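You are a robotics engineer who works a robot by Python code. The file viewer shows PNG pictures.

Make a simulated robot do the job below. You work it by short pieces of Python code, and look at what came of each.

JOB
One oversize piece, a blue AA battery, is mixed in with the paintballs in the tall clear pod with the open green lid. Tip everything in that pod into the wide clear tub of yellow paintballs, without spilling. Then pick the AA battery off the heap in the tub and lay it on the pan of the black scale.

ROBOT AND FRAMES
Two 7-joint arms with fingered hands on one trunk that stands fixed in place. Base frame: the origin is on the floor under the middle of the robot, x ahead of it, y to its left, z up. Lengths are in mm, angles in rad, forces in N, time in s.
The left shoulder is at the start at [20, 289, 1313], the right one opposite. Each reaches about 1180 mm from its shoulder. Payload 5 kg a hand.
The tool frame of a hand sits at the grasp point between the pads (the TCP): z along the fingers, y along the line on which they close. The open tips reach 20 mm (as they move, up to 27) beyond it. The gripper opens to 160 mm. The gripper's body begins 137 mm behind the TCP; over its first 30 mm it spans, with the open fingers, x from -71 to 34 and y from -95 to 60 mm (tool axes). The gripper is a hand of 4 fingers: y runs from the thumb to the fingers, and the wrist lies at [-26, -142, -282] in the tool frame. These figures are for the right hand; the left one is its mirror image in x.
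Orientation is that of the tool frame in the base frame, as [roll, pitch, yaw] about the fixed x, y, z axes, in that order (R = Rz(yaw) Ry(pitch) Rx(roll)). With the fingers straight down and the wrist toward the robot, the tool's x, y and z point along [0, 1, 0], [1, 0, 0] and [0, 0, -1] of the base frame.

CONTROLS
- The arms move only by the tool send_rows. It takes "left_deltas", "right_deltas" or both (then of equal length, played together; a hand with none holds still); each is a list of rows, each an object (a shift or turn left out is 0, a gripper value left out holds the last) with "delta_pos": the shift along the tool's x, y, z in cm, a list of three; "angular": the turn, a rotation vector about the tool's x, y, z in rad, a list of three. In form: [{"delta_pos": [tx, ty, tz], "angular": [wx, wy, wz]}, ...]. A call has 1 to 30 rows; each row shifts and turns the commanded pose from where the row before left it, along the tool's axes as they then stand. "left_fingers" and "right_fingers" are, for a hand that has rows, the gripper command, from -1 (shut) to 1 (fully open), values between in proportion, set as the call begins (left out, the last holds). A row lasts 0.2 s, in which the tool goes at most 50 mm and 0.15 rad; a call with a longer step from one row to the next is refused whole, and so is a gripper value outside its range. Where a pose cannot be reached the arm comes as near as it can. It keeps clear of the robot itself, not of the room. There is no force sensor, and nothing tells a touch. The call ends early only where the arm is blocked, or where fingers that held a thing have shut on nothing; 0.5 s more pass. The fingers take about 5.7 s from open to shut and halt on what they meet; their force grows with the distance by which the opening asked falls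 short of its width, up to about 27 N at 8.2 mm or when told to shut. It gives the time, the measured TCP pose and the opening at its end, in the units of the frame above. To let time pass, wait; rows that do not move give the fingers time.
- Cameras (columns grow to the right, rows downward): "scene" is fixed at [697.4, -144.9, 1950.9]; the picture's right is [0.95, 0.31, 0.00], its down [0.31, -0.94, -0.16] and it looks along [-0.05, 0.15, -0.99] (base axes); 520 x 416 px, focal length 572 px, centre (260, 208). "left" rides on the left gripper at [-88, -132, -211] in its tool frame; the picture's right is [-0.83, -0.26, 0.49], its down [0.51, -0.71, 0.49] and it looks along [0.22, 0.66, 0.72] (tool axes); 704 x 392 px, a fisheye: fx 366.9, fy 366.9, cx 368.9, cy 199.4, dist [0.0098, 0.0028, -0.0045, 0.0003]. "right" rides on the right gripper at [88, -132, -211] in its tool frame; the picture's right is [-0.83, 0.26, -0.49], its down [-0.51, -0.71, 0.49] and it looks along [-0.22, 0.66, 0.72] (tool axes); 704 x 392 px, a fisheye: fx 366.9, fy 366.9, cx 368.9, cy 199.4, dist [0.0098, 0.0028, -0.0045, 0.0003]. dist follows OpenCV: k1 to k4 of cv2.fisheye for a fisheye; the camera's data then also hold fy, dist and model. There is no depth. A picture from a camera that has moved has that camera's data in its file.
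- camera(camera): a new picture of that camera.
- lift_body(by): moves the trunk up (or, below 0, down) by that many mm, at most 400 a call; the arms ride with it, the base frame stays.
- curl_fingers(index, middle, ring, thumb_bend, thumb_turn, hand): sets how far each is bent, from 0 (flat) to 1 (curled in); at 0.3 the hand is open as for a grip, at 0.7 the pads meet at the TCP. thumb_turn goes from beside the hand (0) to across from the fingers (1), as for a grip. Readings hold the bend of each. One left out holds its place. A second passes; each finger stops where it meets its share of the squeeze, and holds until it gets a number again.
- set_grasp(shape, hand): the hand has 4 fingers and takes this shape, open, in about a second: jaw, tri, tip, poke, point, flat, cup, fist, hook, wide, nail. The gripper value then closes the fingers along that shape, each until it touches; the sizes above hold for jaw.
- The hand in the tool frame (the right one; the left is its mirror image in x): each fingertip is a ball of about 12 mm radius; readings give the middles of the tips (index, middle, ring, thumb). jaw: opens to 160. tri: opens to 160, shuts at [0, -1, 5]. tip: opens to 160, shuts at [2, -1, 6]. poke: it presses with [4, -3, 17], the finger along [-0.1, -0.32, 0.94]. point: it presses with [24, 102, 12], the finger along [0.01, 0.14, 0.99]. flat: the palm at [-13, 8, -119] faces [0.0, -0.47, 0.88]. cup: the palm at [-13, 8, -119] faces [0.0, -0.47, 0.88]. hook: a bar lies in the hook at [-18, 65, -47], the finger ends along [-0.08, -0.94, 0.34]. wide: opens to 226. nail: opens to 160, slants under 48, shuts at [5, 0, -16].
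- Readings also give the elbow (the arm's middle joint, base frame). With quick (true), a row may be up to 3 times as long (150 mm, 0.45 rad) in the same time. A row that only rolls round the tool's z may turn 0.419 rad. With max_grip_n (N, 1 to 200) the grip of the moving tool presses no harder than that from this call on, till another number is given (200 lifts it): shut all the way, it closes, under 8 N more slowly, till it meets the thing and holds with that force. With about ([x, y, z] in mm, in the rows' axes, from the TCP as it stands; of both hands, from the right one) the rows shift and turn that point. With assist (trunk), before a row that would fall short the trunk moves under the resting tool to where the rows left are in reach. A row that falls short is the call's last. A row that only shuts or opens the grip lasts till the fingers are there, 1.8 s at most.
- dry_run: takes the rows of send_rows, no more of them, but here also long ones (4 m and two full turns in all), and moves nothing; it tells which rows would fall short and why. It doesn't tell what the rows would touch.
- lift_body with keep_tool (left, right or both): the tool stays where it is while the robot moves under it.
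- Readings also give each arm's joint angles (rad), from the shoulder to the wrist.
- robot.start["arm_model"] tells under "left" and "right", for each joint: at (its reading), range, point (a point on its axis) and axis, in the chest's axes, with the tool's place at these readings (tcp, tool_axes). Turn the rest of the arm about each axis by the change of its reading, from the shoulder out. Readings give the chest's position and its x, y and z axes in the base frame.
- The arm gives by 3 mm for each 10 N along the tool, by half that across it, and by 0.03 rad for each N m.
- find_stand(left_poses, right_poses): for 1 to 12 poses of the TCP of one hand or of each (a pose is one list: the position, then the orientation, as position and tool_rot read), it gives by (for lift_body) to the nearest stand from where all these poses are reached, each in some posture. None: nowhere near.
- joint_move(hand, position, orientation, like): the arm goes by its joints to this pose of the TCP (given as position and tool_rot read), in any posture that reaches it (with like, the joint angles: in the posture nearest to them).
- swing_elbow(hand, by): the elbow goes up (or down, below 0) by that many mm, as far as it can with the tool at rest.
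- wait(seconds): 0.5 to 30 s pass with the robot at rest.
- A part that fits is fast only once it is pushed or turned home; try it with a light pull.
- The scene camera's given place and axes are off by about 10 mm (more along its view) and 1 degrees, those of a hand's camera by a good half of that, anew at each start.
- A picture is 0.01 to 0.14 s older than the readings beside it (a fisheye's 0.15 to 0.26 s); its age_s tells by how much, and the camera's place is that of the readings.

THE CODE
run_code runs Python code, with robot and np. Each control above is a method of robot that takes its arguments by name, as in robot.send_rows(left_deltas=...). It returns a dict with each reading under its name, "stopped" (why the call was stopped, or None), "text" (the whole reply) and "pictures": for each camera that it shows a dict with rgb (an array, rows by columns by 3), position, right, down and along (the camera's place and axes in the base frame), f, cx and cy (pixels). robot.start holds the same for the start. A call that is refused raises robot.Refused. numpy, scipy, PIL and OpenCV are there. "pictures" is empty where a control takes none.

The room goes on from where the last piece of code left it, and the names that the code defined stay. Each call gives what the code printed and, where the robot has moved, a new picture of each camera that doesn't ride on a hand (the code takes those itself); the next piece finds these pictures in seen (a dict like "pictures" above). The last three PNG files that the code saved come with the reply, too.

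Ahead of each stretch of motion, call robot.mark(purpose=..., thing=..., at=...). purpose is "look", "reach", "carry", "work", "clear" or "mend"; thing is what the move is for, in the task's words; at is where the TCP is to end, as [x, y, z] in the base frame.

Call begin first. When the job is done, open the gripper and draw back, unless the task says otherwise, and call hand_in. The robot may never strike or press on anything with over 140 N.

Request:
begin()

```text
The code runs in /workdir/runs/start0.
clock: 0.0
left_position: [642.7, 194.3, 1192.2]
left_tool_rot: [-3.141, -0.001, 1.571]
left_width: 159.8
left_shape: jaw
left_bend: [0.3, 0.3, 0.3, 0.3, 0.97]
left_fingertips: [[-10.6, 90.8, 6.0], [19.6, 91.3, 5.9], [48.1, 92.6, 0.6], [-0.3, -92.3, 2.6]]
left_joint angles: [2.887, -0.14, 0.068, 2.054, 0.182, -0.178, -0.026]
left_elbow: [164.6, 224.7, 1730.8]
right_position: [612.0, -339.4, 1175.1]
right_tool_rot: [-3.14, -0.001, 1.571]
right_width: 159.3
right_shape: jaw
right_bend: [0.3, 0.3, 0.3, 0.3, 0.97]
right_fingertips: [[10.2, 91.1, 5.0], [-19.0, 91.5, 5.8], [-48.8, 92.8, -1.1], [0.4, -93.2, 3.5]]
right_joint angles: [2.922, 0.155, -0.098, 2.149, -0.216, -0.115, 0.035]
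right_elbow: [150.5, -362.7, 1738.1]
trunk travel left (down, up): [-314.0, 376.0]
chest position: [7.4, -1.3, 1311.7]
chest axes: [[1.0, 0.0, -0.006], [0.0, 1.0, 0.0011], [0.006, -0.0011, 1.0]]
at 0 s; pictures: scene
```

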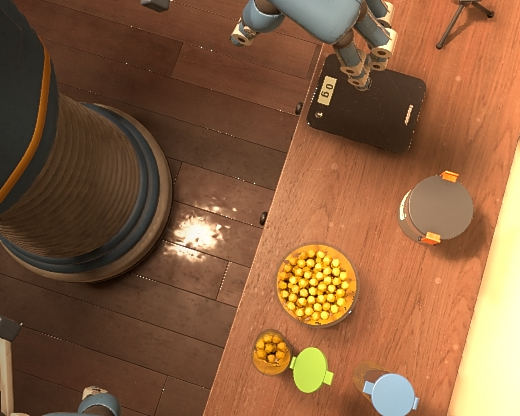

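```python
from PIL import Image
import cv2, json
print(robot.start.keys())
print(robot.start['arm_model'])
def save(p,name,s=2):
    im=Image.fromarray(p['rgb']); im=im.resize((im.width*s,im.height*s),Image.LANCZOS); im.save(name)
P0={}
for c in ['scene','left','right']:
    r=robot.camera(camera=c); p=r['pictures'][c]; P0[c]=p
    print(c,{k:v for k,v in p.items() if k!='rgb'})
    save(p,c+'.png',3 if c=='scene' else 2)
```

```text
dict_keys(['stopped', 'text', 'clock', 'left_position', 'left_tool_rot', 'left_width', 'left_shape', 'left_bend', 'left_fingertips', 'left_joint angles', 'left_elbow', 'right_position', 'right_tool_rot', 'right_width', 'right_shape', 'right_bend', 'right_fingertips', 'right_joint angles', 'right_elbow', 'trunk travel left (down, up)', 'chest position', 'chest axes', 'pictures', 'arm_model'])
{'left': {'at': [2.88695, -0.13998, 0.06877, 2.05408, 0.18169, -0.17785, -0.02635], 'range': [[-1.15192, 2.96706], [-0.40143, 2.56563], [-2.56563, 2.56563], [0.03491, 2.51327], [-2.86234, 2.86234], [-2.00713, 2.00713], [-3.00197, 3.00197]], 'point': [[12.1, 209.7, 0.8], [12.1, 290.5, 0.7], [44.8, 271.9, 129.5], [154.4, 226.2, 421.1], [275.3, 221.4, 357.8], [483.3, 222.5, 169.2], [516.9, 222.4, 125.7]], 'axis': [[0.0, -1.0, 0.0011], [-0.9693, 0.0003, 0.246], [-0.2436, 0.1385, -0.9599], [0.1008, 0.988, 0.1169], [-0.7409, -0.0039, 0.6716], [0.0209, -0.9996, 0.0172], [-0.6105, 0.0009, 0.792]], 'slides': [False, False, False, False, False, False, False], 'tcp': [628.8, 195.8, -111.1], 'tool_axes': [[0.0, 1.0, -0.0011], [0.9999, 0.0, 0.0109], [0.0109, -0.0011, -0.9999]]}, 'right': {'at': [2.92168, 0.15446, -0.09687, 2.14937, -0.21712, -0.11449, 0.03543], 'range': [[-1.15192, 2.96706], [-0.40143, 2.56563], [-2.56563, 2.56563], [0.03491, 2.51327], [-2.86234, 2.86234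], [-2.00713, 2.00713], [-3.00197, 3.00197]], 'point': [[12.1, -206.8, 1.2], [12.1, -287.6, 1.3], [40.2, -308.1, 130.9], [139.4, -359.3, 425.4], [256.0, -365.1, 354.4], [451.6, -364.2, 153.1], [485.2, -364.2, 109.6]], 'axis': [[0.0, -1.0, 0.0011], [0.9772, -0.0002, -0.2122], [0.2097, -0.1528, 0.9658], [0.1271, 0.9836, 0.1281], [0.6971, 0.0033, -0.717], [0.028, -0.9994, 0.0226], [0.6106, -0.0008, -0.7919]], 'slides': [False, False, False, False, False, False, False], 'tcp': [597.2, -338.1, -127.2], 'tool_axes': [[0.0, 1.0, -0.001], [0.9999, 0.0, 0.0111], [0.0111, -0.001, -0.9999]]}}
scene {'position': array([ 697.4, -144.9, 1950.9]), 'right': array([0.9495, 0.3136, 0.    ]), 'down': array([ 0.3096, -0.9374, -0.1595]), 'along': array([-0.05  ,  0.1515, -0.9872]), 'f': 571.5, 'cx': 260.0, 'cy': 208.0, 'age_s': 0.029}
left {'position': array([ 512.4,  104.8, 1402.5]), 'right': array([-0.2604, -0.833 , -0.4881]), 'down': array([-0.7087,  0.5082, -0.4893]), 'along': array([ 0.6556,  0.2185, -0.7228]), 'f': 366.9, 'cx': 368.9, 'cy': 199.4, 'fy': 366.9, 'dist': array([ 0.0098,  0.0028, -0.0045,  0.0003]), 'model': 'fisheye', 'age_s': 0.224}
right {'position': array([ 478.4, -252.6, 1387. ]), 'right': array([ 0.2601, -0.8344,  0.4858]), 'down': array([-0.7089, -0.5067, -0.4907]), 'along': array([ 0.6556, -0.2168, -0.7234]), 'f': 366.9, 'cx': 368.9, 'cy': 199.4, 'fy': 366.9, 'dist': array([ 0.0098,  0.0028, -0.0045,  0.0003]), 'model': 'fisheye', 'age_s': 0.201}
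at 0 s; pictures: scene.png, left.png, right.png
```

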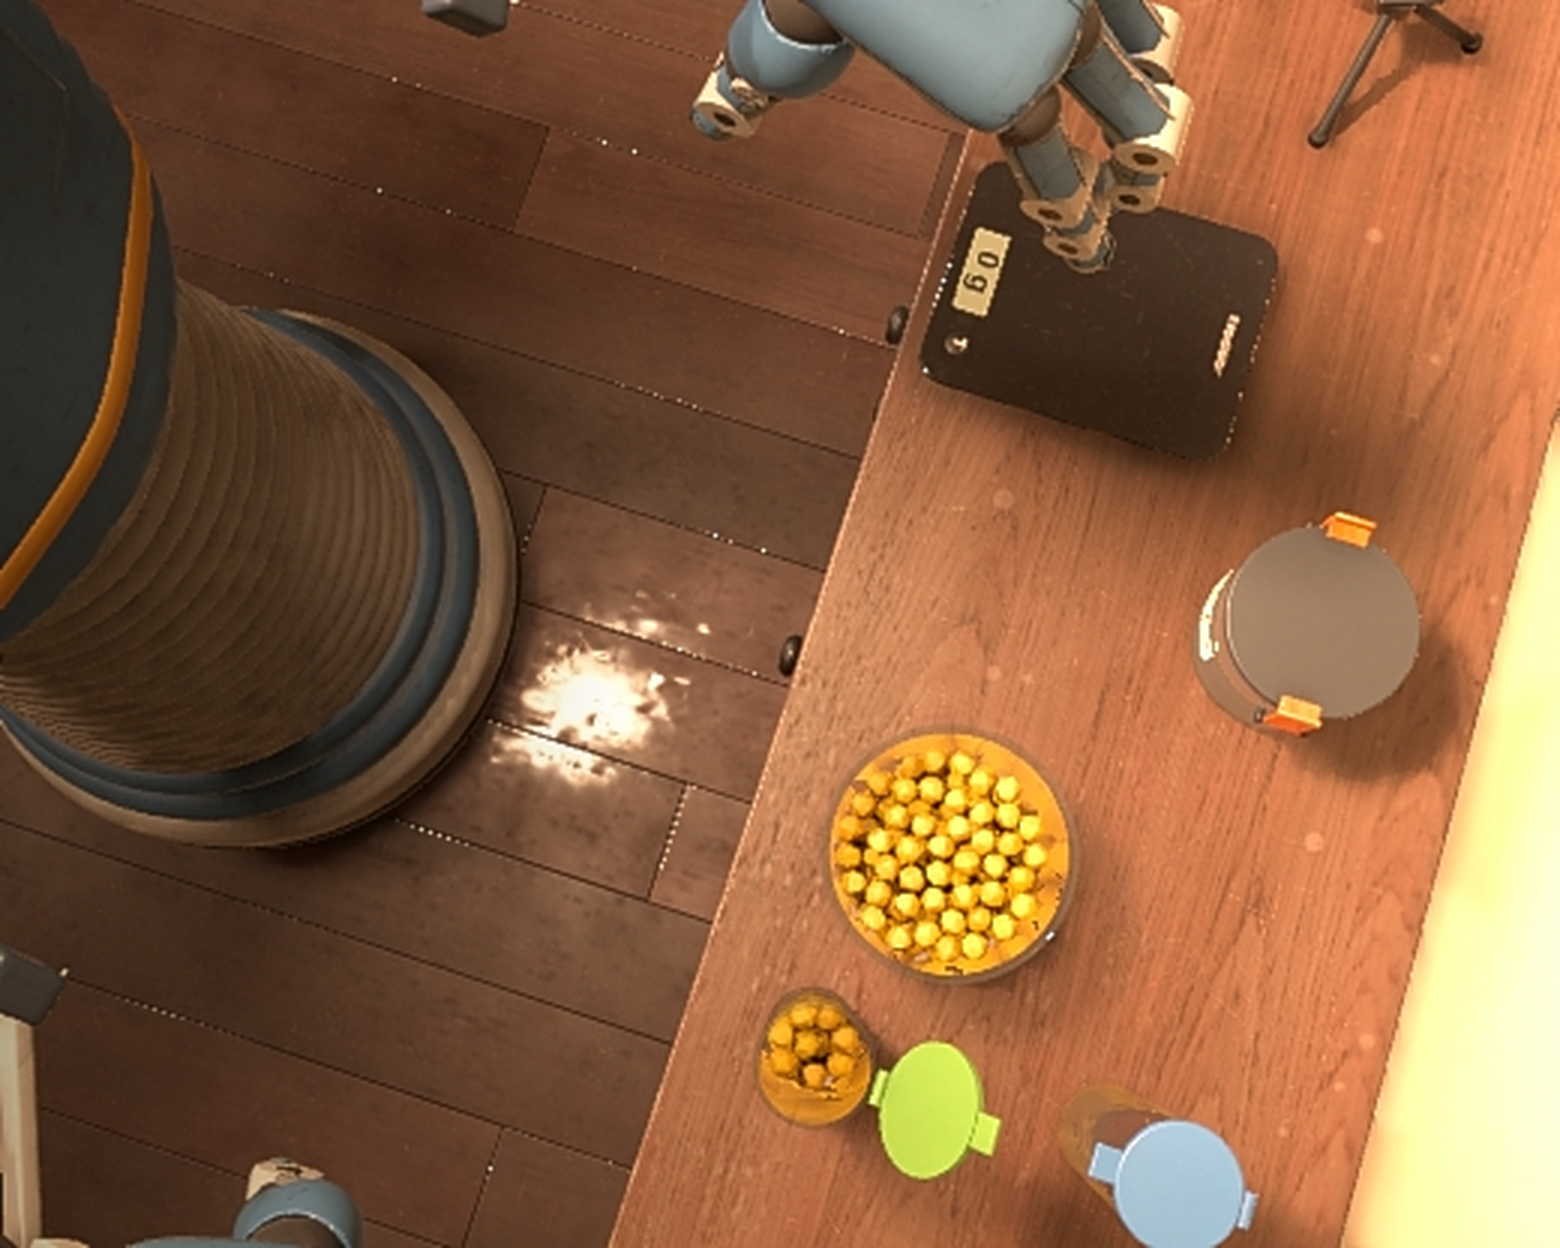

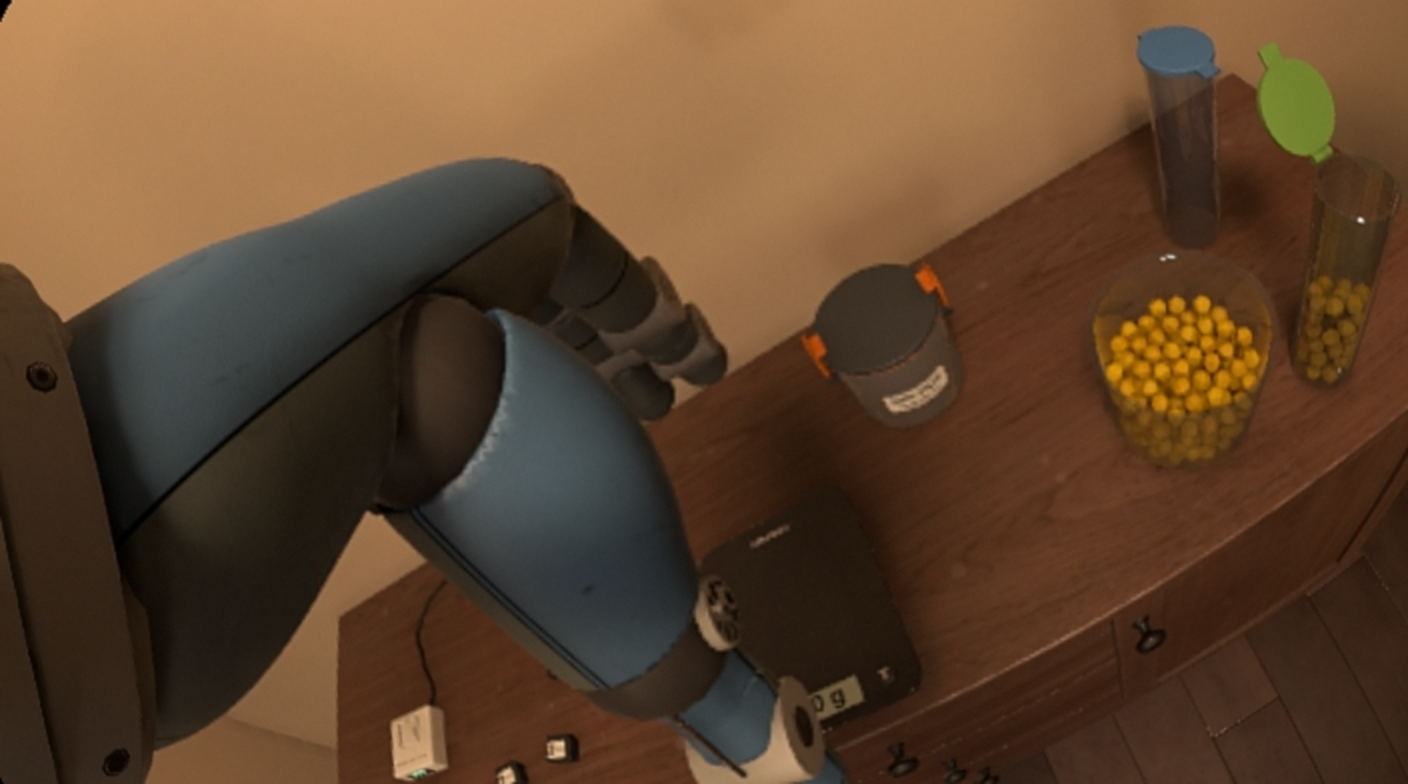

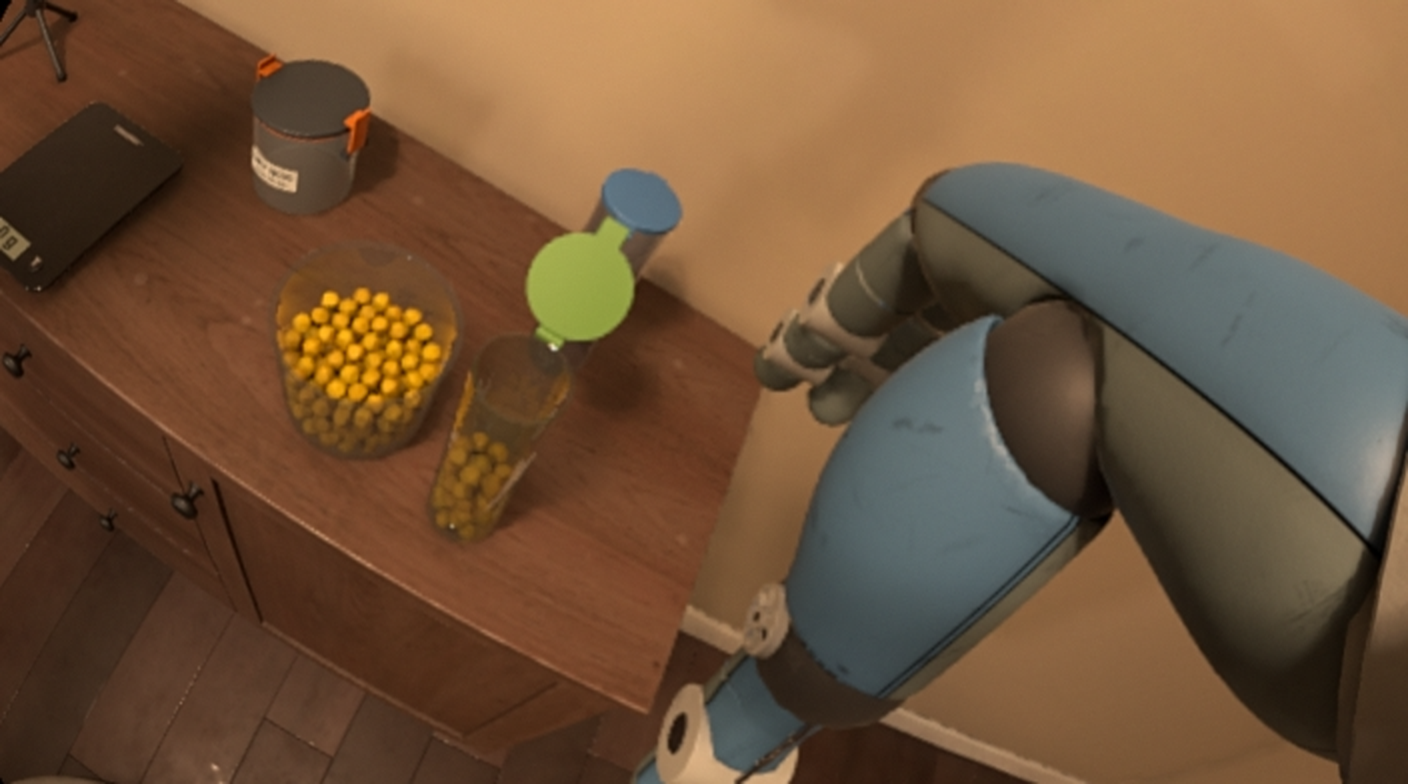

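```python
from scipy.spatial.transform import Rotation as Rot
from scipy.optimize import least_squares
np.set_printoptions(precision=3,suppress=True)
def Rc(p):
    M=np.array([p['right'],p['down'],p['along']],float).T
    U,S,V=np.linalg.svd(M); return U@V
def ray(p,u,v):
    if p.get('model')=='fisheye':
        K=np.array([[p['f'],0,p['cx']],[0,p['fy'],p['cy']],[0,0,1]])
        a=np.array([(u-p['cx'])/p['f'],(v-p['cy'])/p['fy']]); td=np.linalg.norm(a); k=p['dist']; t=td
        for i in range(20): t=td/(1+k[0]*t**2+k[1]*t**4+k[2]*t**6+k[3]*t**8)
        d=np.r_[a/max(td,1e-9)*np.sin(t),np.cos(t)]
    else:
        d=np.array([(u-p['cx'])/p['f'],(v-p['cy'])/p['f'],1]); d/=np.linalg.norm(d)
    return np.array(p['position'],float),Rc(p)@d
def proj(p,X):
    X=np.atleast_2d(X).astype(float); c=(X-p['position'])@Rc(p)
    if p.get('model')=='fisheye':
        r=np.hypot(c[:,0],c[:,1]); t=np.arctan2(r,c[:,2]); k=p['dist']
        td=t*(1+k[0]*t**2+k[1]*t**4+k[2]*t**6+k[3]*t**8)
        return np.c_[p['cx']+p['f']*td*c[:,0]/np.maximum(r,1e-9),p['cy']+p['fy']*td*c[:,1]/np.maximum(r,1e-9)]
    return np.c_[p['cx']+p['f']*c[:,0]/c[:,2],p['cy']+p['f']*c[:,1]/c[:,2]]
def tri(obs):
    A=np.zeros((3,3));b=np.zeros(3);L=[]
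    for p,u,v in obs:
        o,d=ray(p,u,v); M=np.eye(3)-np.outer(d,d); A+=M;b+=M@o;L.append((o,M))
    X=np.linalg.solve(A,b); return X,[round(float(np.linalg.norm(M@(X-o))),1) for o,M in L]
def onz(p,u,v,z):
    o,d=ray(p,u,v); return o+d*(z-o[2])/d[2]
def crop(p,box,name,s=8,pts=None,grid=20,gain=1):
    x0,y0,x1,y1=box
    a=np.clip(255*(p['rgb'][y0:y1,x0:x1]/255.)**(1/gain),0,255).astype(np.uint8)
    im=cv2.resize(a,None,fx=s,fy=s,interpolation=cv2.INTER_CUBIC)
    if grid:
      for x in range(-(-x0//grid)*grid,x1,grid):
        X=int((x-x0+.5)*s); cv2.line(im,(X,0),(X,10),(0,255,255),1); cv2.putText(im,str(x),(X-12,24),0,.45,(0,255,255),1)
      for y in range(-(-y0//grid)*grid,y1,grid):
        Y=int((y-y0+.5)*s); cv2.line(im,(0,Y),(10,Y),(0,255,255),1); cv2.putText(im,str(y),(12,Y+4),0,.45,(0,255,255),1)
      for x in range(-(-x0//grid)*grid,x1,grid):
        for y in range(-(-y0//grid)*grid,y1,grid):
            cv2.circle(im,(int((x-x0+.5)*s),int((y-y0+.5)*s)),1,(0,255,255),-1)
    if pts is not None:
        for u,v in proj(p,pts): cv2.circle(im,(int((u-x0+.5)*s),int((v-y0+.5)*s)),1,(255,0,255),-1)
    Image.fromarray(im).save(name)
crop(P0['scene'],(235,230,435,416),'a.png',6)
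crop(P0['left'],(530,0,704,250),'b.png',5,gain=1.6)
crop(P0['right'],(120,70,360,290),'c.png',5,gain=1.6)
```

```text
at 0 s; pictures: a.png, b.png, c.png
```

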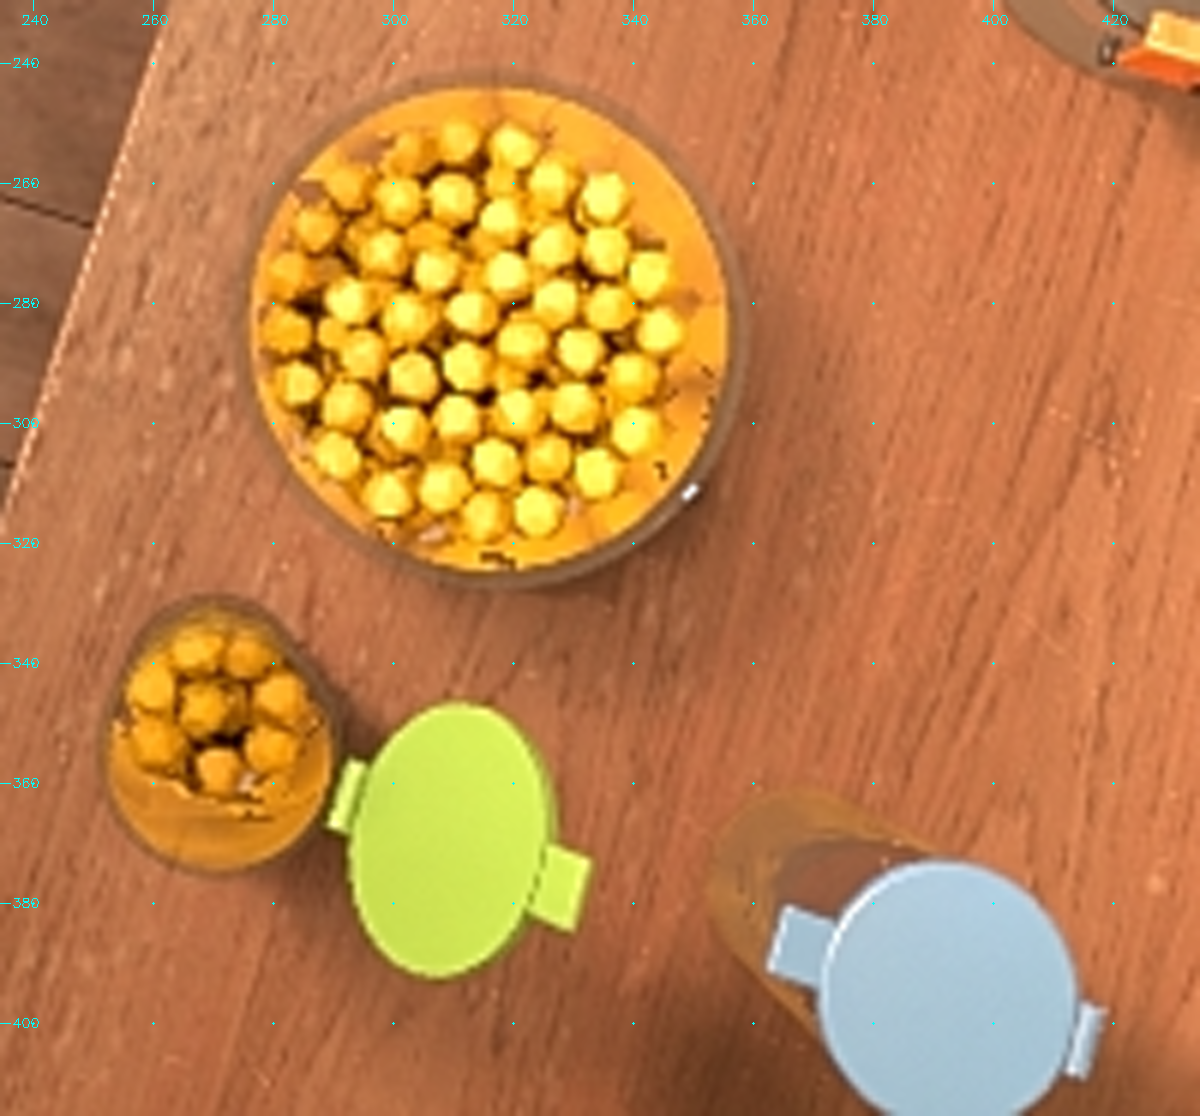

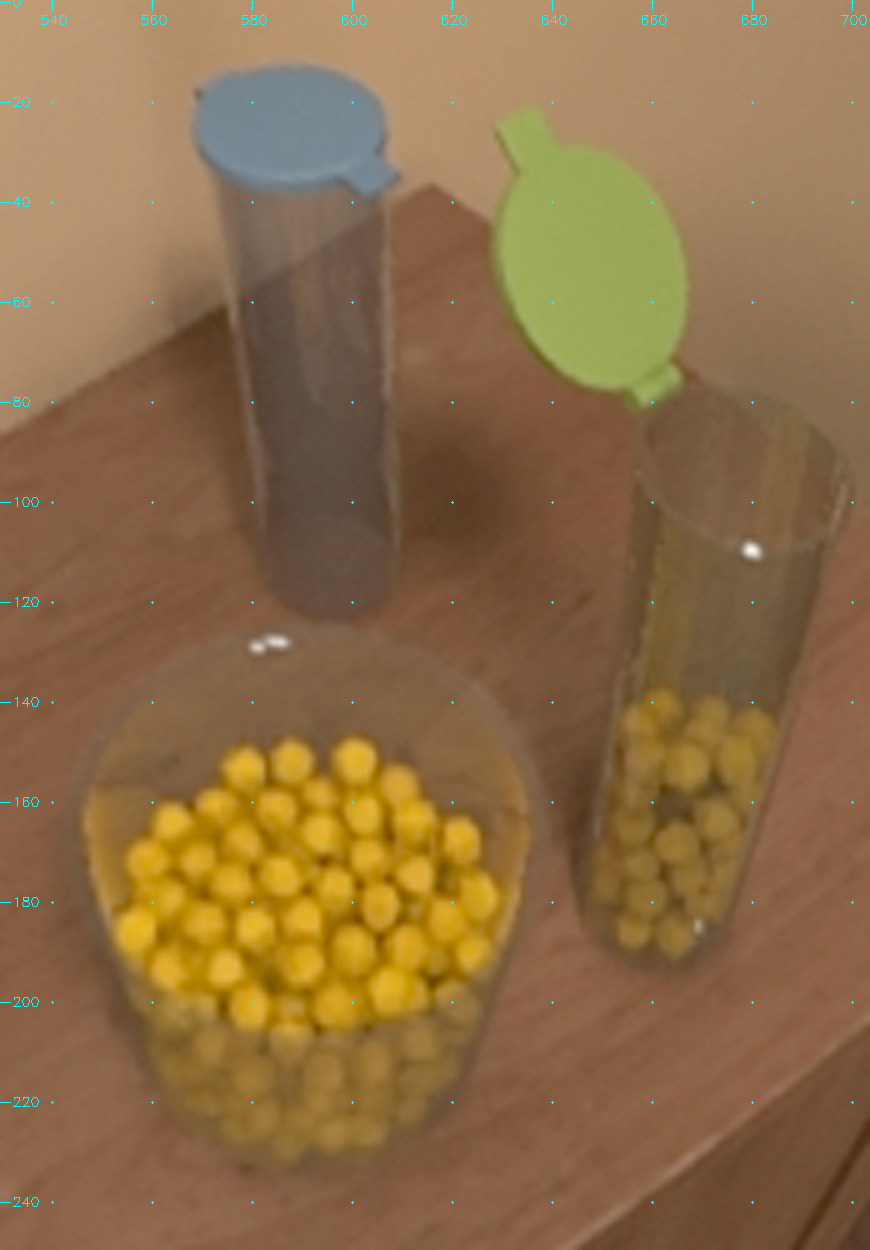

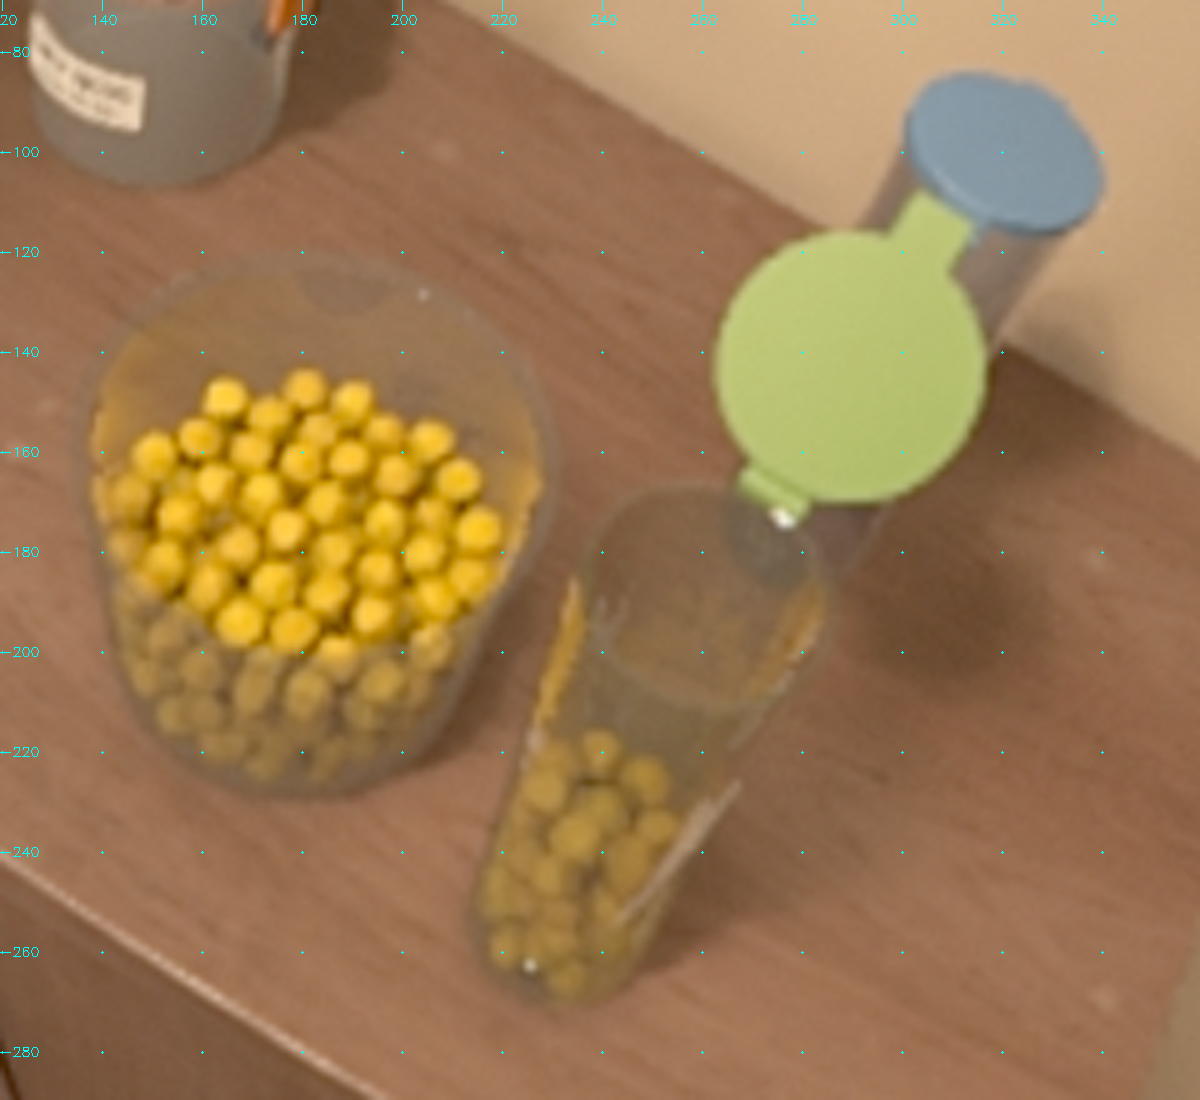

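```python
crop(P0['scene'],(250,40,490,260),'a.png',5)
crop(P0['left'],(340,120,600,392),'b.png',4,gain=1.8)
crop(P0['right'],(0,0,240,270),'c.png',4,gain=1.8)
```

```text
at 0 s; pictures: a.png, b.png, c.png
```

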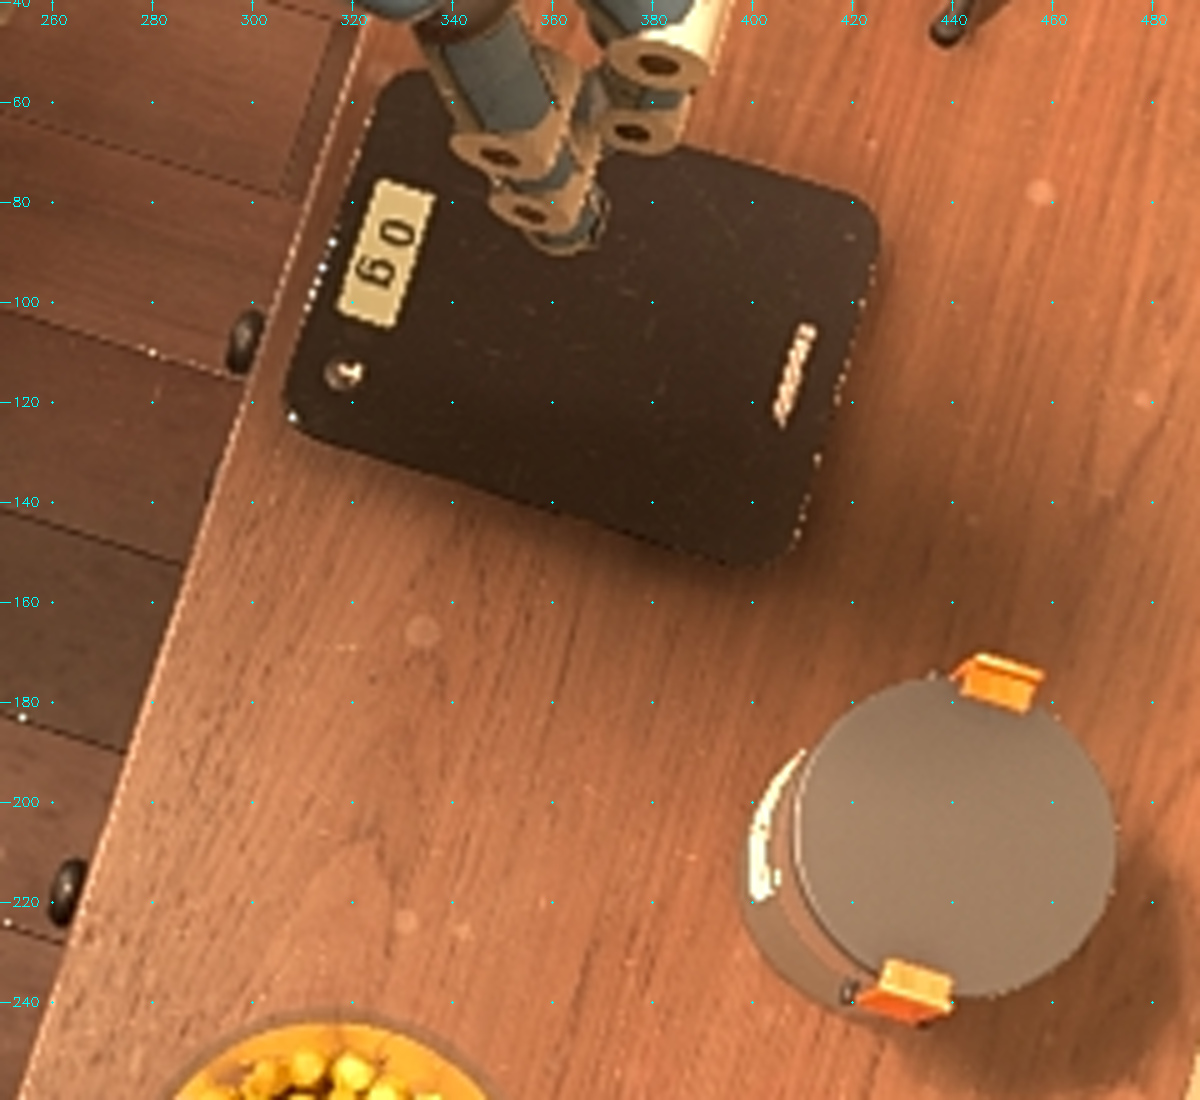

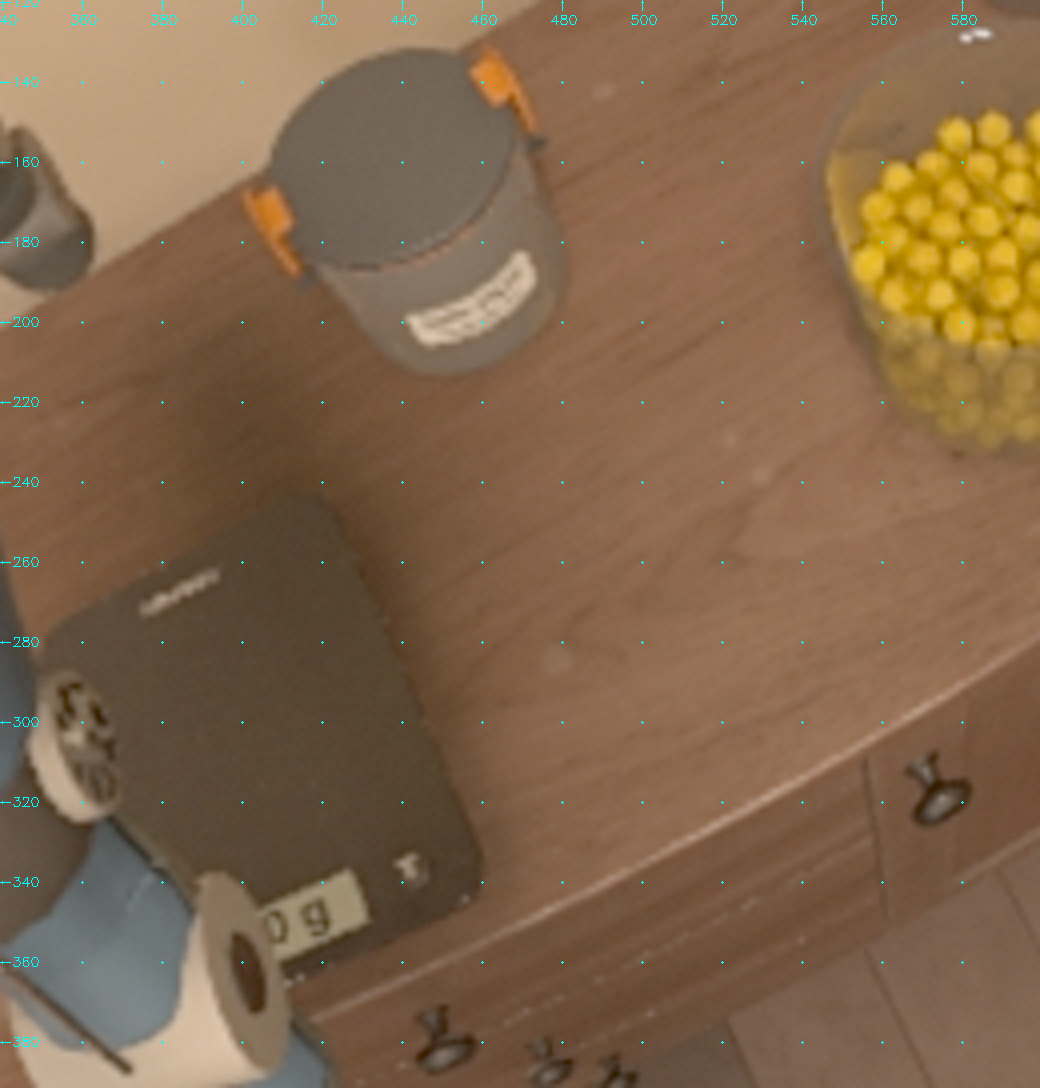

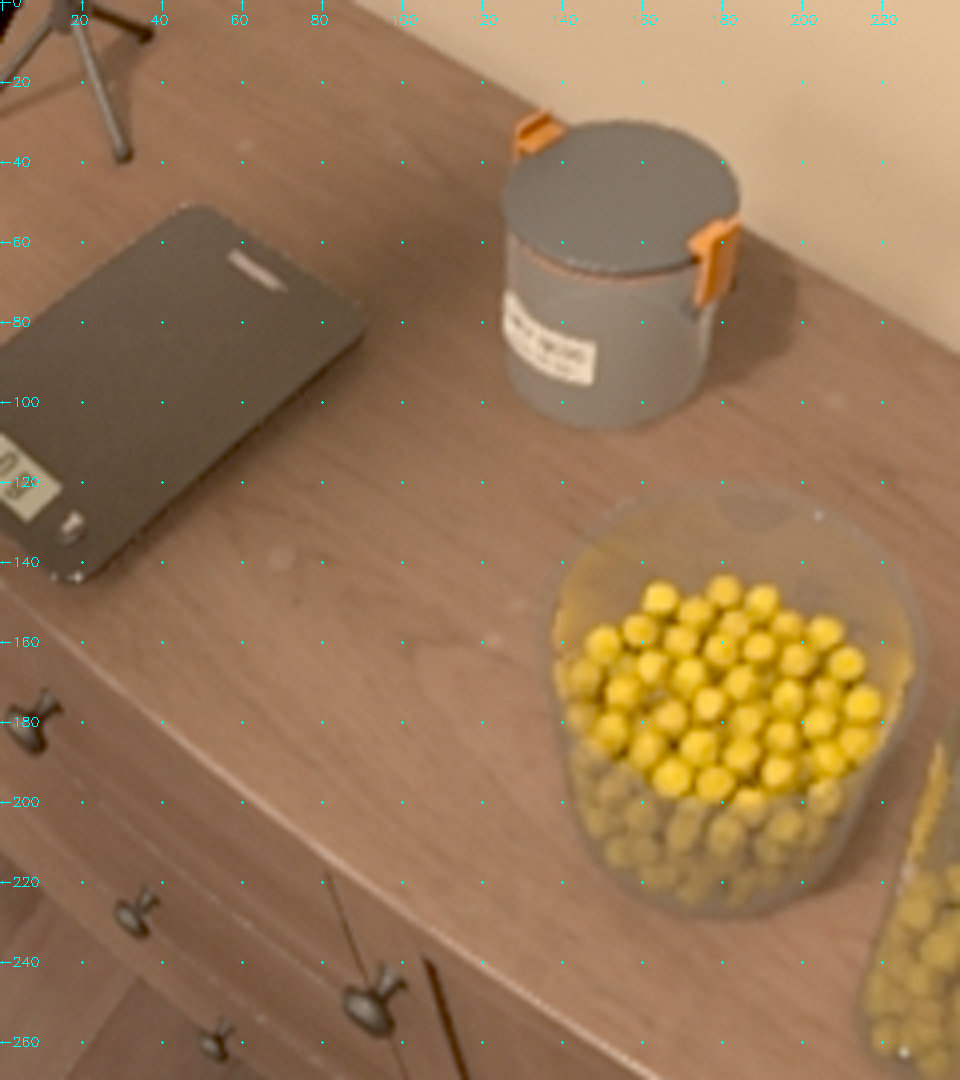

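```python
def px(box,s): return lambda X,Y:(box[0]+X/s-.5,box[1]+Y/s-.5)
s1,l1,r1=px((235,230),6),px((530,0),5),px((120,70),5)
s2,l2,r2=px((250,40),5),px((340,120),4),px((0,0),4)
s0=px((0,0),3)
F={
'tabL':dict(scene=s1(592,860),left=l1(496,124),right=r1(918,190)),
'tabR':dict(scene=s1(574,931),left=l1(538,105),right=r1(975,221)),
'hinge':dict(scene=s1(347,797),left=l1(655,387),right=r1(775,493)),
'glid':dict(scene=s1(451,838),left=l1(591,266),right=r1(850,367)),
'blid':dict(scene=s1(948,993),left=l1(290,123),right=r1(1005,150)),
'T':dict(scene=s2(348,373),left=l2(408,866),right=r2(73,523)),
'dispA':dict(scene=s2(392,328),left=l2(351,869),right=r2(62,488)),
'dispB':dict(scene=s2(336,311),left=l2(370,921),right=r2(28,522)),
'logo':dict(scene=s2(794,375),left=l2(180,592),right=r2(257,271)),
'spot1':dict(scene=s2(422,630),left=l2(556,658),right=r2(282,557)),
'spot2':dict(scene=s2(405,921),left=l2(762,476),right=r2(493,639)),
'spot3':dict(scene=s0(1313,842),left=l2(603,91),right=r2(836,401)),
'spot4':dict(scene=s2(1040,191),right=r2(245,146)),
'can':dict(scene=s2(957,836),left=l2(392,157),right=r2(621,194)),
'foot':dict(scene=s2(946,30),right=r2(123,154)),
'knob':dict(scene=s2(68,892),left=l2(942,802),right=r2(368,1012)),
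'knob2':dict(scene=s2(246,342),left=l2(445,1052),right=r2(27,730)),
}
for k,f in F.items(): print(k,*tri([(P0[c],*uv) for c,uv in f.items()]))
def adj(p,d):
    q=dict(p); R=Rc(p); R2=R@Rot.from_rotvec(d[3:]).as_matrix()
    q['position']=np.array(p['position'])+R@d[:3]; q['right'],q['down'],q['along']=R2.T; return q
def TR(r,h): return np.array(r[h+'_position'],float),Rot.from_euler('xyz',r[h+'_tool_rot']).as_matrix()
st=robot.start
for h in ['left','right']:
    p,R=TR(st,h); tips=p+np.array(st[h+'_fingertips'])@R.T
    print(h,tips,proj(P0['scene'],tips)*3,proj(P0[h],tips)*2)
names=list(F); cams=['scene','left','right']
def res(x):
    D=x[:18].reshape(3,6); X=x[18:].reshape(-1,3); r=[]
    for i,c in enumerate(cams):
        q=adj(P0[c],D[i])
        for j,k in enumerate(names):
            if c in F[k]: r+=list((proj(q,X[j])[0]-F[k][c])/0.5)
        sg=np.array([6,6,10,.01,.01,.01])*(1 if c=='scene' else .55)
        r+=list(D[i]/sg)
    z=[X[names.index('spot%d'%i)][2] for i in (1,2,3,4)]; r+=list((z-np.mean(z))/.5)
    return np.array(r)
x0=np.r_[np.zeros(18),np.concatenate([tri([(P0[c],*uv) for c,uv in F[k].items()])[0] for k in names])]
S=least_squares(res,x0,x_scale='jac',loss='soft_l1'); D=dict(zip(cams,S.x[:18].reshape(3,6))); print(S.cost,D)
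LM=dict(zip(names,S.x[18:].reshape(-1,3)))
for k in LM: print(k,LM[k])
```

```text
tabL [ 830.409 -218.005 1081.869] [7.2, 3.7, 4.1]
tabR [ 830.567 -235.004 1081.711] [7.0, 4.5, 3.5]
hinge [ 774.313 -227.057 1019.098] [6.6, 3.0, 4.0]
glid [ 800.634 -226.598 1045.569] [6.8, 3.0, 4.3]
blid [ 937.274 -226.475 1022.581] [8.3, 4.2, 4.4]
T [695.809 249.082 814.866] [5.4, 3.7, 2.2]
dispA [707.116 274.174 811.573] [5.7, 4.1, 2.0]
dispB [682.846 274.772 809.86 ] [5.5, 3.9, 1.9]
logo [871.979 305.4   812.124] [7.2, 4.4, 3.1]
spot1 [757.227 158.052 795.146] [7.0, 4.3, 3.2]
spot2 [784.888  39.425 796.156] [7.1, 4.1, 3.2]
spot3 [1021.548   -4.348  795.724] [8.8, 4.7, 4.5]
spot4 [955.707 431.715 784.88 ] [5.5, 5.5]
can [959.914 113.073 908.758] [8.8, 6.4, 2.6]
foot [896.677 487.794 790.102] [4.7, 4.7]
knob [643.882  28.381 649.686] [6.8, 4.1, 3.1]
knob2 [645.035 306.98  648.363] [5.6, 3.9, 2.1]
left [[ 733.499  183.725 1186.136]
 [ 733.992  213.925 1186.265]
 [ 735.29   242.419 1191.593]
 [ 550.399  193.984 1189.654]] [[1073.225  250.584]
 [1092.728  192.794]
 [1114.739  134.508]
 [ 709.488  112.419]] [[697.036 374.121]
 [641.224 408.229]
 [584.378 432.149]
 [803.149 805.351]]
right [[ 703.09  -329.176 1169.965]
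 [ 703.495 -358.375 1169.135]
 [ 704.812 -388.182 1176.003]
 [ 518.794 -339.016 1171.749]] [[ 659.038 1314.367]
 [ 638.094 1381.842]
 [ 616.804 1457.877]
 [ 252.197 1198.676]] [[776.397 366.849]
 [828.978 400.85 ]
 [889.971 424.452]
 [665.583 795.956]]
10.02411729505233 {'scene': array([-1.021,  4.701, -0.811, -0.002, -0.003,  0.011]), 'left': array([-0.552,  0.165, -1.301,  0.   ,  0.   , -0.004]), 'right': array([-0.772, -0.309,  0.811,  0.003, -0.001,  0.002])}
tabL [ 828.523 -220.628 1084.38 ]
tabR [ 828.823 -237.523 1084.14 ]
hinge [ 772.396 -229.452 1022.352]
glid [ 798.658 -229.138 1048.541]
blid [ 934.829 -229.185 1025.524]
T [694.433 243.024 822.129]
dispA [705.605 267.679 819.025]
dispB [681.512 268.22  817.613]
logo [869.273 298.735 818.579]
spot1 [755.342 152.933 801.674]
spot2 [782.817  35.408 801.704]
spot3 [1017.625   -8.602  801.635]
spot4 [949.167 413.951 801.614]
can [958.055 109.255 912.095]
foot [892.255 470.285 804.975]
knob [642.329  24.137 660.107]
knob2 [643.942 298.918 660.394]
at 0 s; pictures: none, as the robot has not moved
```

```python
Q0={c:adj(P0[c],D[c]) for c in cams}
def circ(c,r,n=90):
    t=np.linspace(0,2*np.pi,n); return np.array(c)+r*np.c_[np.cos(t),np.sin(t),0*t]
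def fitc(obs,x0,z=None):
    def f(x):
        return [np.linalg.norm(onz(q,u,v,x[2] if z is None else z)[:2]-x[:2])-x[3] for q,(u,v) in obs]
    s=least_squares(f,x0); return s.x,np.round(s.fun,1)
qs,ql,qr=Q0['scene'],Q0['left'],Q0['right']
tub=[(qs,s1(*a)) for a in [(497,69),(749,320),(500,590),(240,320),(680,508),(320,140),(675,145),(320,515)]]+[(ql,l1(*a)) for a in [(300,626),(548,830),(70,820),(300,1030),(470,690),(130,695)]]+[(qr,r1(*a)) for a in [(300,249),(560,470),(74,440),(330,652),(490,320)]]
print('tub rim',fitc(tub,[770,-100,900,78]))
pod=[(qs,s1(*a)) for a in [(103,755),(218,877),(335,760),(135,840),(300,843)]]+[(ql,l1(*a)) for a in [(636,450),(852,490),(770,553),(730,385),(680,520),(810,415)]]+[(qr,r1(*a)) for a in [(690,479),(830,600),(720,710),(578,580),(620,670),(620,505)]]
print('pod rim',fitc(pod,[740,-230,1020,33]))
podb=[(ql,l1(*a)) for a in [(660,971),(600,950),(720,948)]]+[(qr,r1(*a)) for a in [(560,1012),(490,978),(625,985),(468,920)]]+[(qs,s1(215,592))]
print('pod base',fitc(podb,[740,-230,801,33],802))
tubb=[(ql,l1(*a)) for a in [(320,1177),(200,1140),(430,1135)]]+[(qr,r1(*a)) for a in [(300,801),(170,755),(410,760)]]
print('tub base',fitc(tubb,[770,-100,801,65],802))
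for a in [(1,855),(380,1098)]: print('edge',onz(qr,*r1(*a),801))
print(onz(qr,650/2,712/2,801),onz(ql,*l1(432,184),801),onz(qs,*s0(1345,1240),801),onz(qs,*s0(1558,420),801))
for a in [(400,70),(880,210),(780,570),(285,420)]: print('scale',onz(qs,*s2(*a),819))
print('ball',tri([(qs,*s1(603,197)),(ql,*l1(173,823)),(qr,*r1(226,397))]))
print('ball',tri([(qs,*s1(634,431)),(ql,*l1(354,760)),(qr,*r1(353,401))]))
print('ball',tri([(qs,*s1(659,331)),(ql,*l1(291,760)),(qr,*r1(305,387))]))
```

```text
tub rim (array([781.665, -94.975, 920.129,  75.544]), array([ 1.4,  0.5,  1.5,  0.1,  0.4,  0.1,  1.6,  0.5, -0.8,  1.9, -0.9,
       -2.3, -1.9, -1.5, -0.2,  0.9,  0.6, -1.7, -0.2]))
pod rim (array([ 736.404, -228.647, 1021.236,   31.676]), array([-1.1,  0.6, -0.9,  0.1,  0.1,  0.5, -0. , -0.2, -0.3, -0.7, -0.2,
        1.2, -0.2,  0.4,  0.5,  0.9, -0.6]))
pod base (array([ 738.895, -230.327,  800.796,   31.008]), array([-1.9, -0.7,  0.8,  0.1,  0.3, -0.3,  0.2,  1.5]))
tub base (array([778.927, -94.879, 801.   ,  63.014]), array([ 0.1, -0. ,  1.3, -0.7, -0.9,  0.2]))
edge [654.799 -57.335 801.   ]
edge [ 654.026 -207.289  801.   ]
[ 653.66  -448.101  801.   ] [1096.818 -446.427  801.   ] [1102.59  -247.686  801.   ] [1104.171  322.566  801.   ]
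scale [676.787 376.549 819.   ]
scale [884.22  377.733 819.   ]
scale [885.577 216.923 819.   ]
scale [675.269 216.547 819.   ]
ball (array([798.438, -54.801, 910.968]), [8.4, 11.8, 14.0])
ball (array([ 807.04 , -109.921,  918.755]), [23.1, 20.9, 16.3])
ball (array([808.13 , -88.04 , 921.102]), [21.4, 17.9, 15.1])
at 0 s; pictures: none, as the robot has not moved
```

```python
def rect(q,cx,cy,z,half=80,s=4):
    g=np.arange(-half,half,1/s); Y,X=np.meshgrid(-g,-g)
    P=np.c_[cx+X.ravel(),cy+Y.ravel(),np.full(X.size,z)]
    uv=proj(q,P).reshape(len(g),len(g),2).astype(np.float32)
    return cv2.remap(q['rgb'],uv[...,0],uv[...,1],cv2.INTER_CUBIC)
for z in range(850,905,3):
    I=[rect(q,795,-95,z,30,1).astype(float)[...,1] for q in (qs,ql,qr)]
    I=[i-cv2.GaussianBlur(i,(0,0),8) for i in I]
    print(z,[round(np.corrcoef(I[a].ravel(),I[b].ravel())[0,1],2) for a,b in [(0,1),(0,2),(1,2)]])
Image.fromarray(np.hstack([rect(q,781,-95,872,80,3) for q in (qs,ql,qr)])).save('a.png')
```

```text
850 [np.float64(-0.29), np.float64(-0.06), np.float64(0.05)]
853 [np.float64(-0.37), np.float64(-0.04), np.float64(-0.16)]
856 [np.float64(-0.36), np.float64(0.05), np.float64(-0.34)]
859 [np.float64(-0.25), np.float64(0.2), np.float64(-0.39)]
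862 [np.float64(-0.03), np.float64(0.39), np.float64(-0.28)]
865 [np.float64(0.28), np.float64(0.6), np.float64(0.05)]
868 [np.float64(0.6), np.float64(0.75), np.float64(0.51)]
871 [np.float64(0.75), np.float64(0.78), np.float64(0.79)]
874 [np.float64(0.68), np.float64(0.66), np.float64(0.71)]
877 [np.float64(0.44), np.float64(0.43), np.float64(0.36)]
880 [np.float64(0.16), np.float64(0.2), np.float64(-0.01)]
883 [np.float64(-0.05), np.float64(-0.0), np.float64(-0.25)]
886 [np.float64(-0.18), np.float64(-0.16), np.float64(-0.3)]
889 [np.float64(-0.22), np.float64(-0.25), np.float64(-0.13)]
892 [np.float64(-0.17), np.float64(-0.24), np.float64(0.11)]
895 [np.float64(-0.06), np.float64(-0.16), np.float64(0.2)]
898 [np.float64(0.03), np.float64(-0.05), np.float64(0.09)]
901 [np.float64(0.06), np.float64(0.03), np.float64(-0.11)]
904 [np.float64(0.04), np.float64(0.04), np.float64(-0.23)]
at 0 s; pictures: a.png
```

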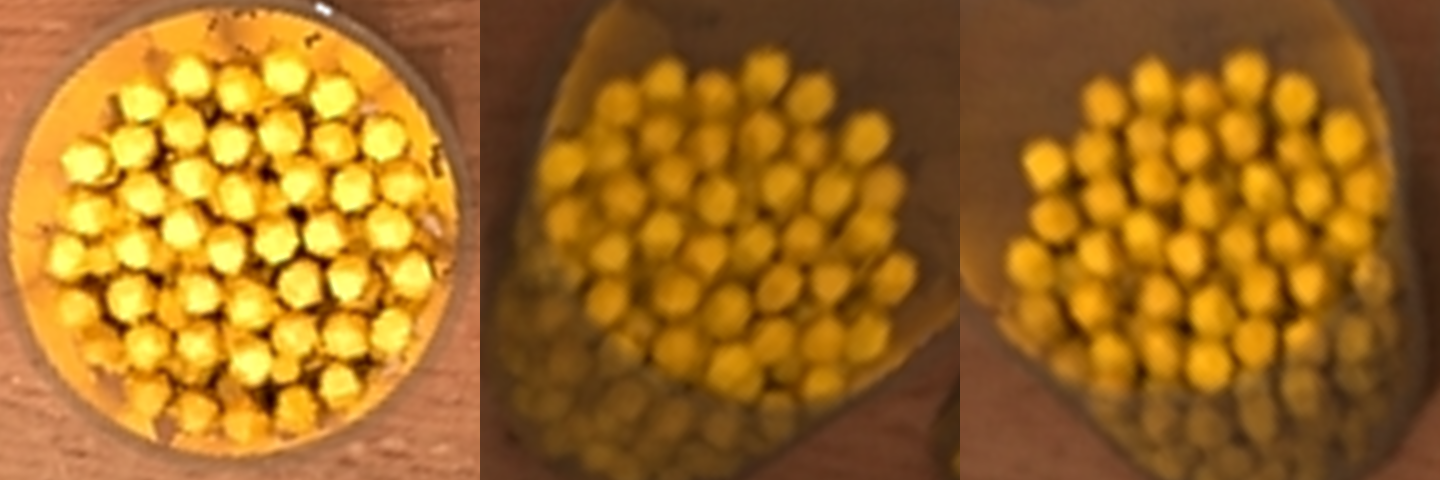

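```python
from scipy.spatial.transform import Slerp
POD=np.array([737.,-229.,801.]); PH=220.; PR=31.7
TUB=np.array([781.,-95.,920.]); TUBR=75.5
def Rside(psi):
    c,s=np.cos(np.radians(psi)),np.sin(np.radians(psi))
    return np.array([[0,0,1],[s,-c,0],[c,s,0]]).T
def rows_from(p,R,poses):
    rows=[]
    for p2,R2 in poses:
        rows.append({'delta_pos':[float(v) for v in R.T@(p2-p)/10],'angular':[float(v) for v in Rot.from_matrix(R.T@R2).as_rotvec()]}); p,R=p2,R2
    return rows
def ease(t): return t*t*(3-2*t)
def bez(P,t):
    P=[np.array(p,float) for p in P]
    while len(P)>1: P=[a*(1-t)+b*t for a,b in zip(P[:-1],P[1:])]
    return P[0]
def slerp(A,B,t): return A@Rot.from_rotvec(Rot.from_matrix(A.T@B).as_rotvec()*t).as_matrix()
def pose6(p,R): return [float(v) for v in list(p)+list(Rot.from_matrix(R).as_euler('xyz'))]
def stat(rows): return len(rows),round(max(np.linalg.norm(r['delta_pos']) for r in rows)*10,1),round(max(np.linalg.norm(r['angular']) for r in rows),3)
Rz=lambda a:Rot.from_euler('z',a,degrees=True).as_matrix()
PSI=55.; GZ=912.
Rg=Rside(PSI); G=np.array([POD[0],POD[1],GZ])
PD=125.  # azimuth (at grasp) of the side of the mouth that is poured over
def podrot(th,phi):
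    ax=np.array([-np.sin(np.radians(phi)),np.cos(np.radians(phi)),0])
    return Rot.from_rotvec(ax*np.radians(th)).as_matrix()@Rz(phi-PD)
LIP0=POD+np.array([PR*np.cos(np.radians(PD)),PR*np.sin(np.radians(PD)),PH])
def pour(th,lip,phi=90.):
    M=podrot(th,phi); return np.array(lip)+M@(G-LIP0),M@Rg
cur=robot.start
p,R=TR(cur,'right')
key=[(G-90*Rg[:,2],Rg),(G,Rg),(G+[0,0,50],Rg),pour(45,[775,-150,1010]),pour(80,[781,-145,938]),pour(100,[781,-140,926]),pour(120,[781,-125,922]),pour(140,[781,-115,930])]
for k in key: print(np.round(pose6(*k),2), k[0]+k[1]@[-26,-142,-282])
r=robot.dry_run(right_deltas=rows_from(p,R,key)); print(r['text']); print(r.keys())
print(robot.find_stand(right_poses=[pose6(*k) for k in key])['text'])
```

```text
solution.py:74: UserWarning: Gimbal lock detected. Setting third angle to zero since it is not possible to uniquely determine all angles.
[ 685.38 -302.72  912.     -2.18   -1.57    0.  ] [ 407.31  -452.277  886.   ]
[ 737.   -229.    912.     -2.18   -1.57    0.  ] [ 458.932 -378.553  886.   ]
[ 737.   -229.    962.     -2.18   -1.57    0.  ] [ 458.932 -378.553  936.   ]
[ 775.   -249.49  955.34    1.92   -0.79    1.57] [ 461.44  -241.721  910.802]
[ 781.   -257.85  950.29    1.92   -0.17    1.57] [ 467.44  -277.031  909.351]
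[ 781.   -241.84  976.15    1.92    0.17    1.57] [ 467.44  -273.867  944.236]
[ 781.   -203.55 1003.95    1.92    0.52    1.57] [ 467.44  -244.557  984.922]
[ 781.   -160.78 1033.88    1.92    0.87    1.57] [ 467.44  -205.826 1030.018]
every row is in reach
right fingertips at the last pose, as now bent (base frame): [[815.0, -90.0, 1082.0], [816.0, -109.0, 1105.0], [811.0, -125.0, 1129.0], [750.0, -229.0, 979.0]]
dict_keys(['stopped', 'text', 'every row is in reach', 'right fingertips at the last pose, as now bent (base frame)', 'pictures'])
by: 0.0
at 0 s; pictures: scene
```

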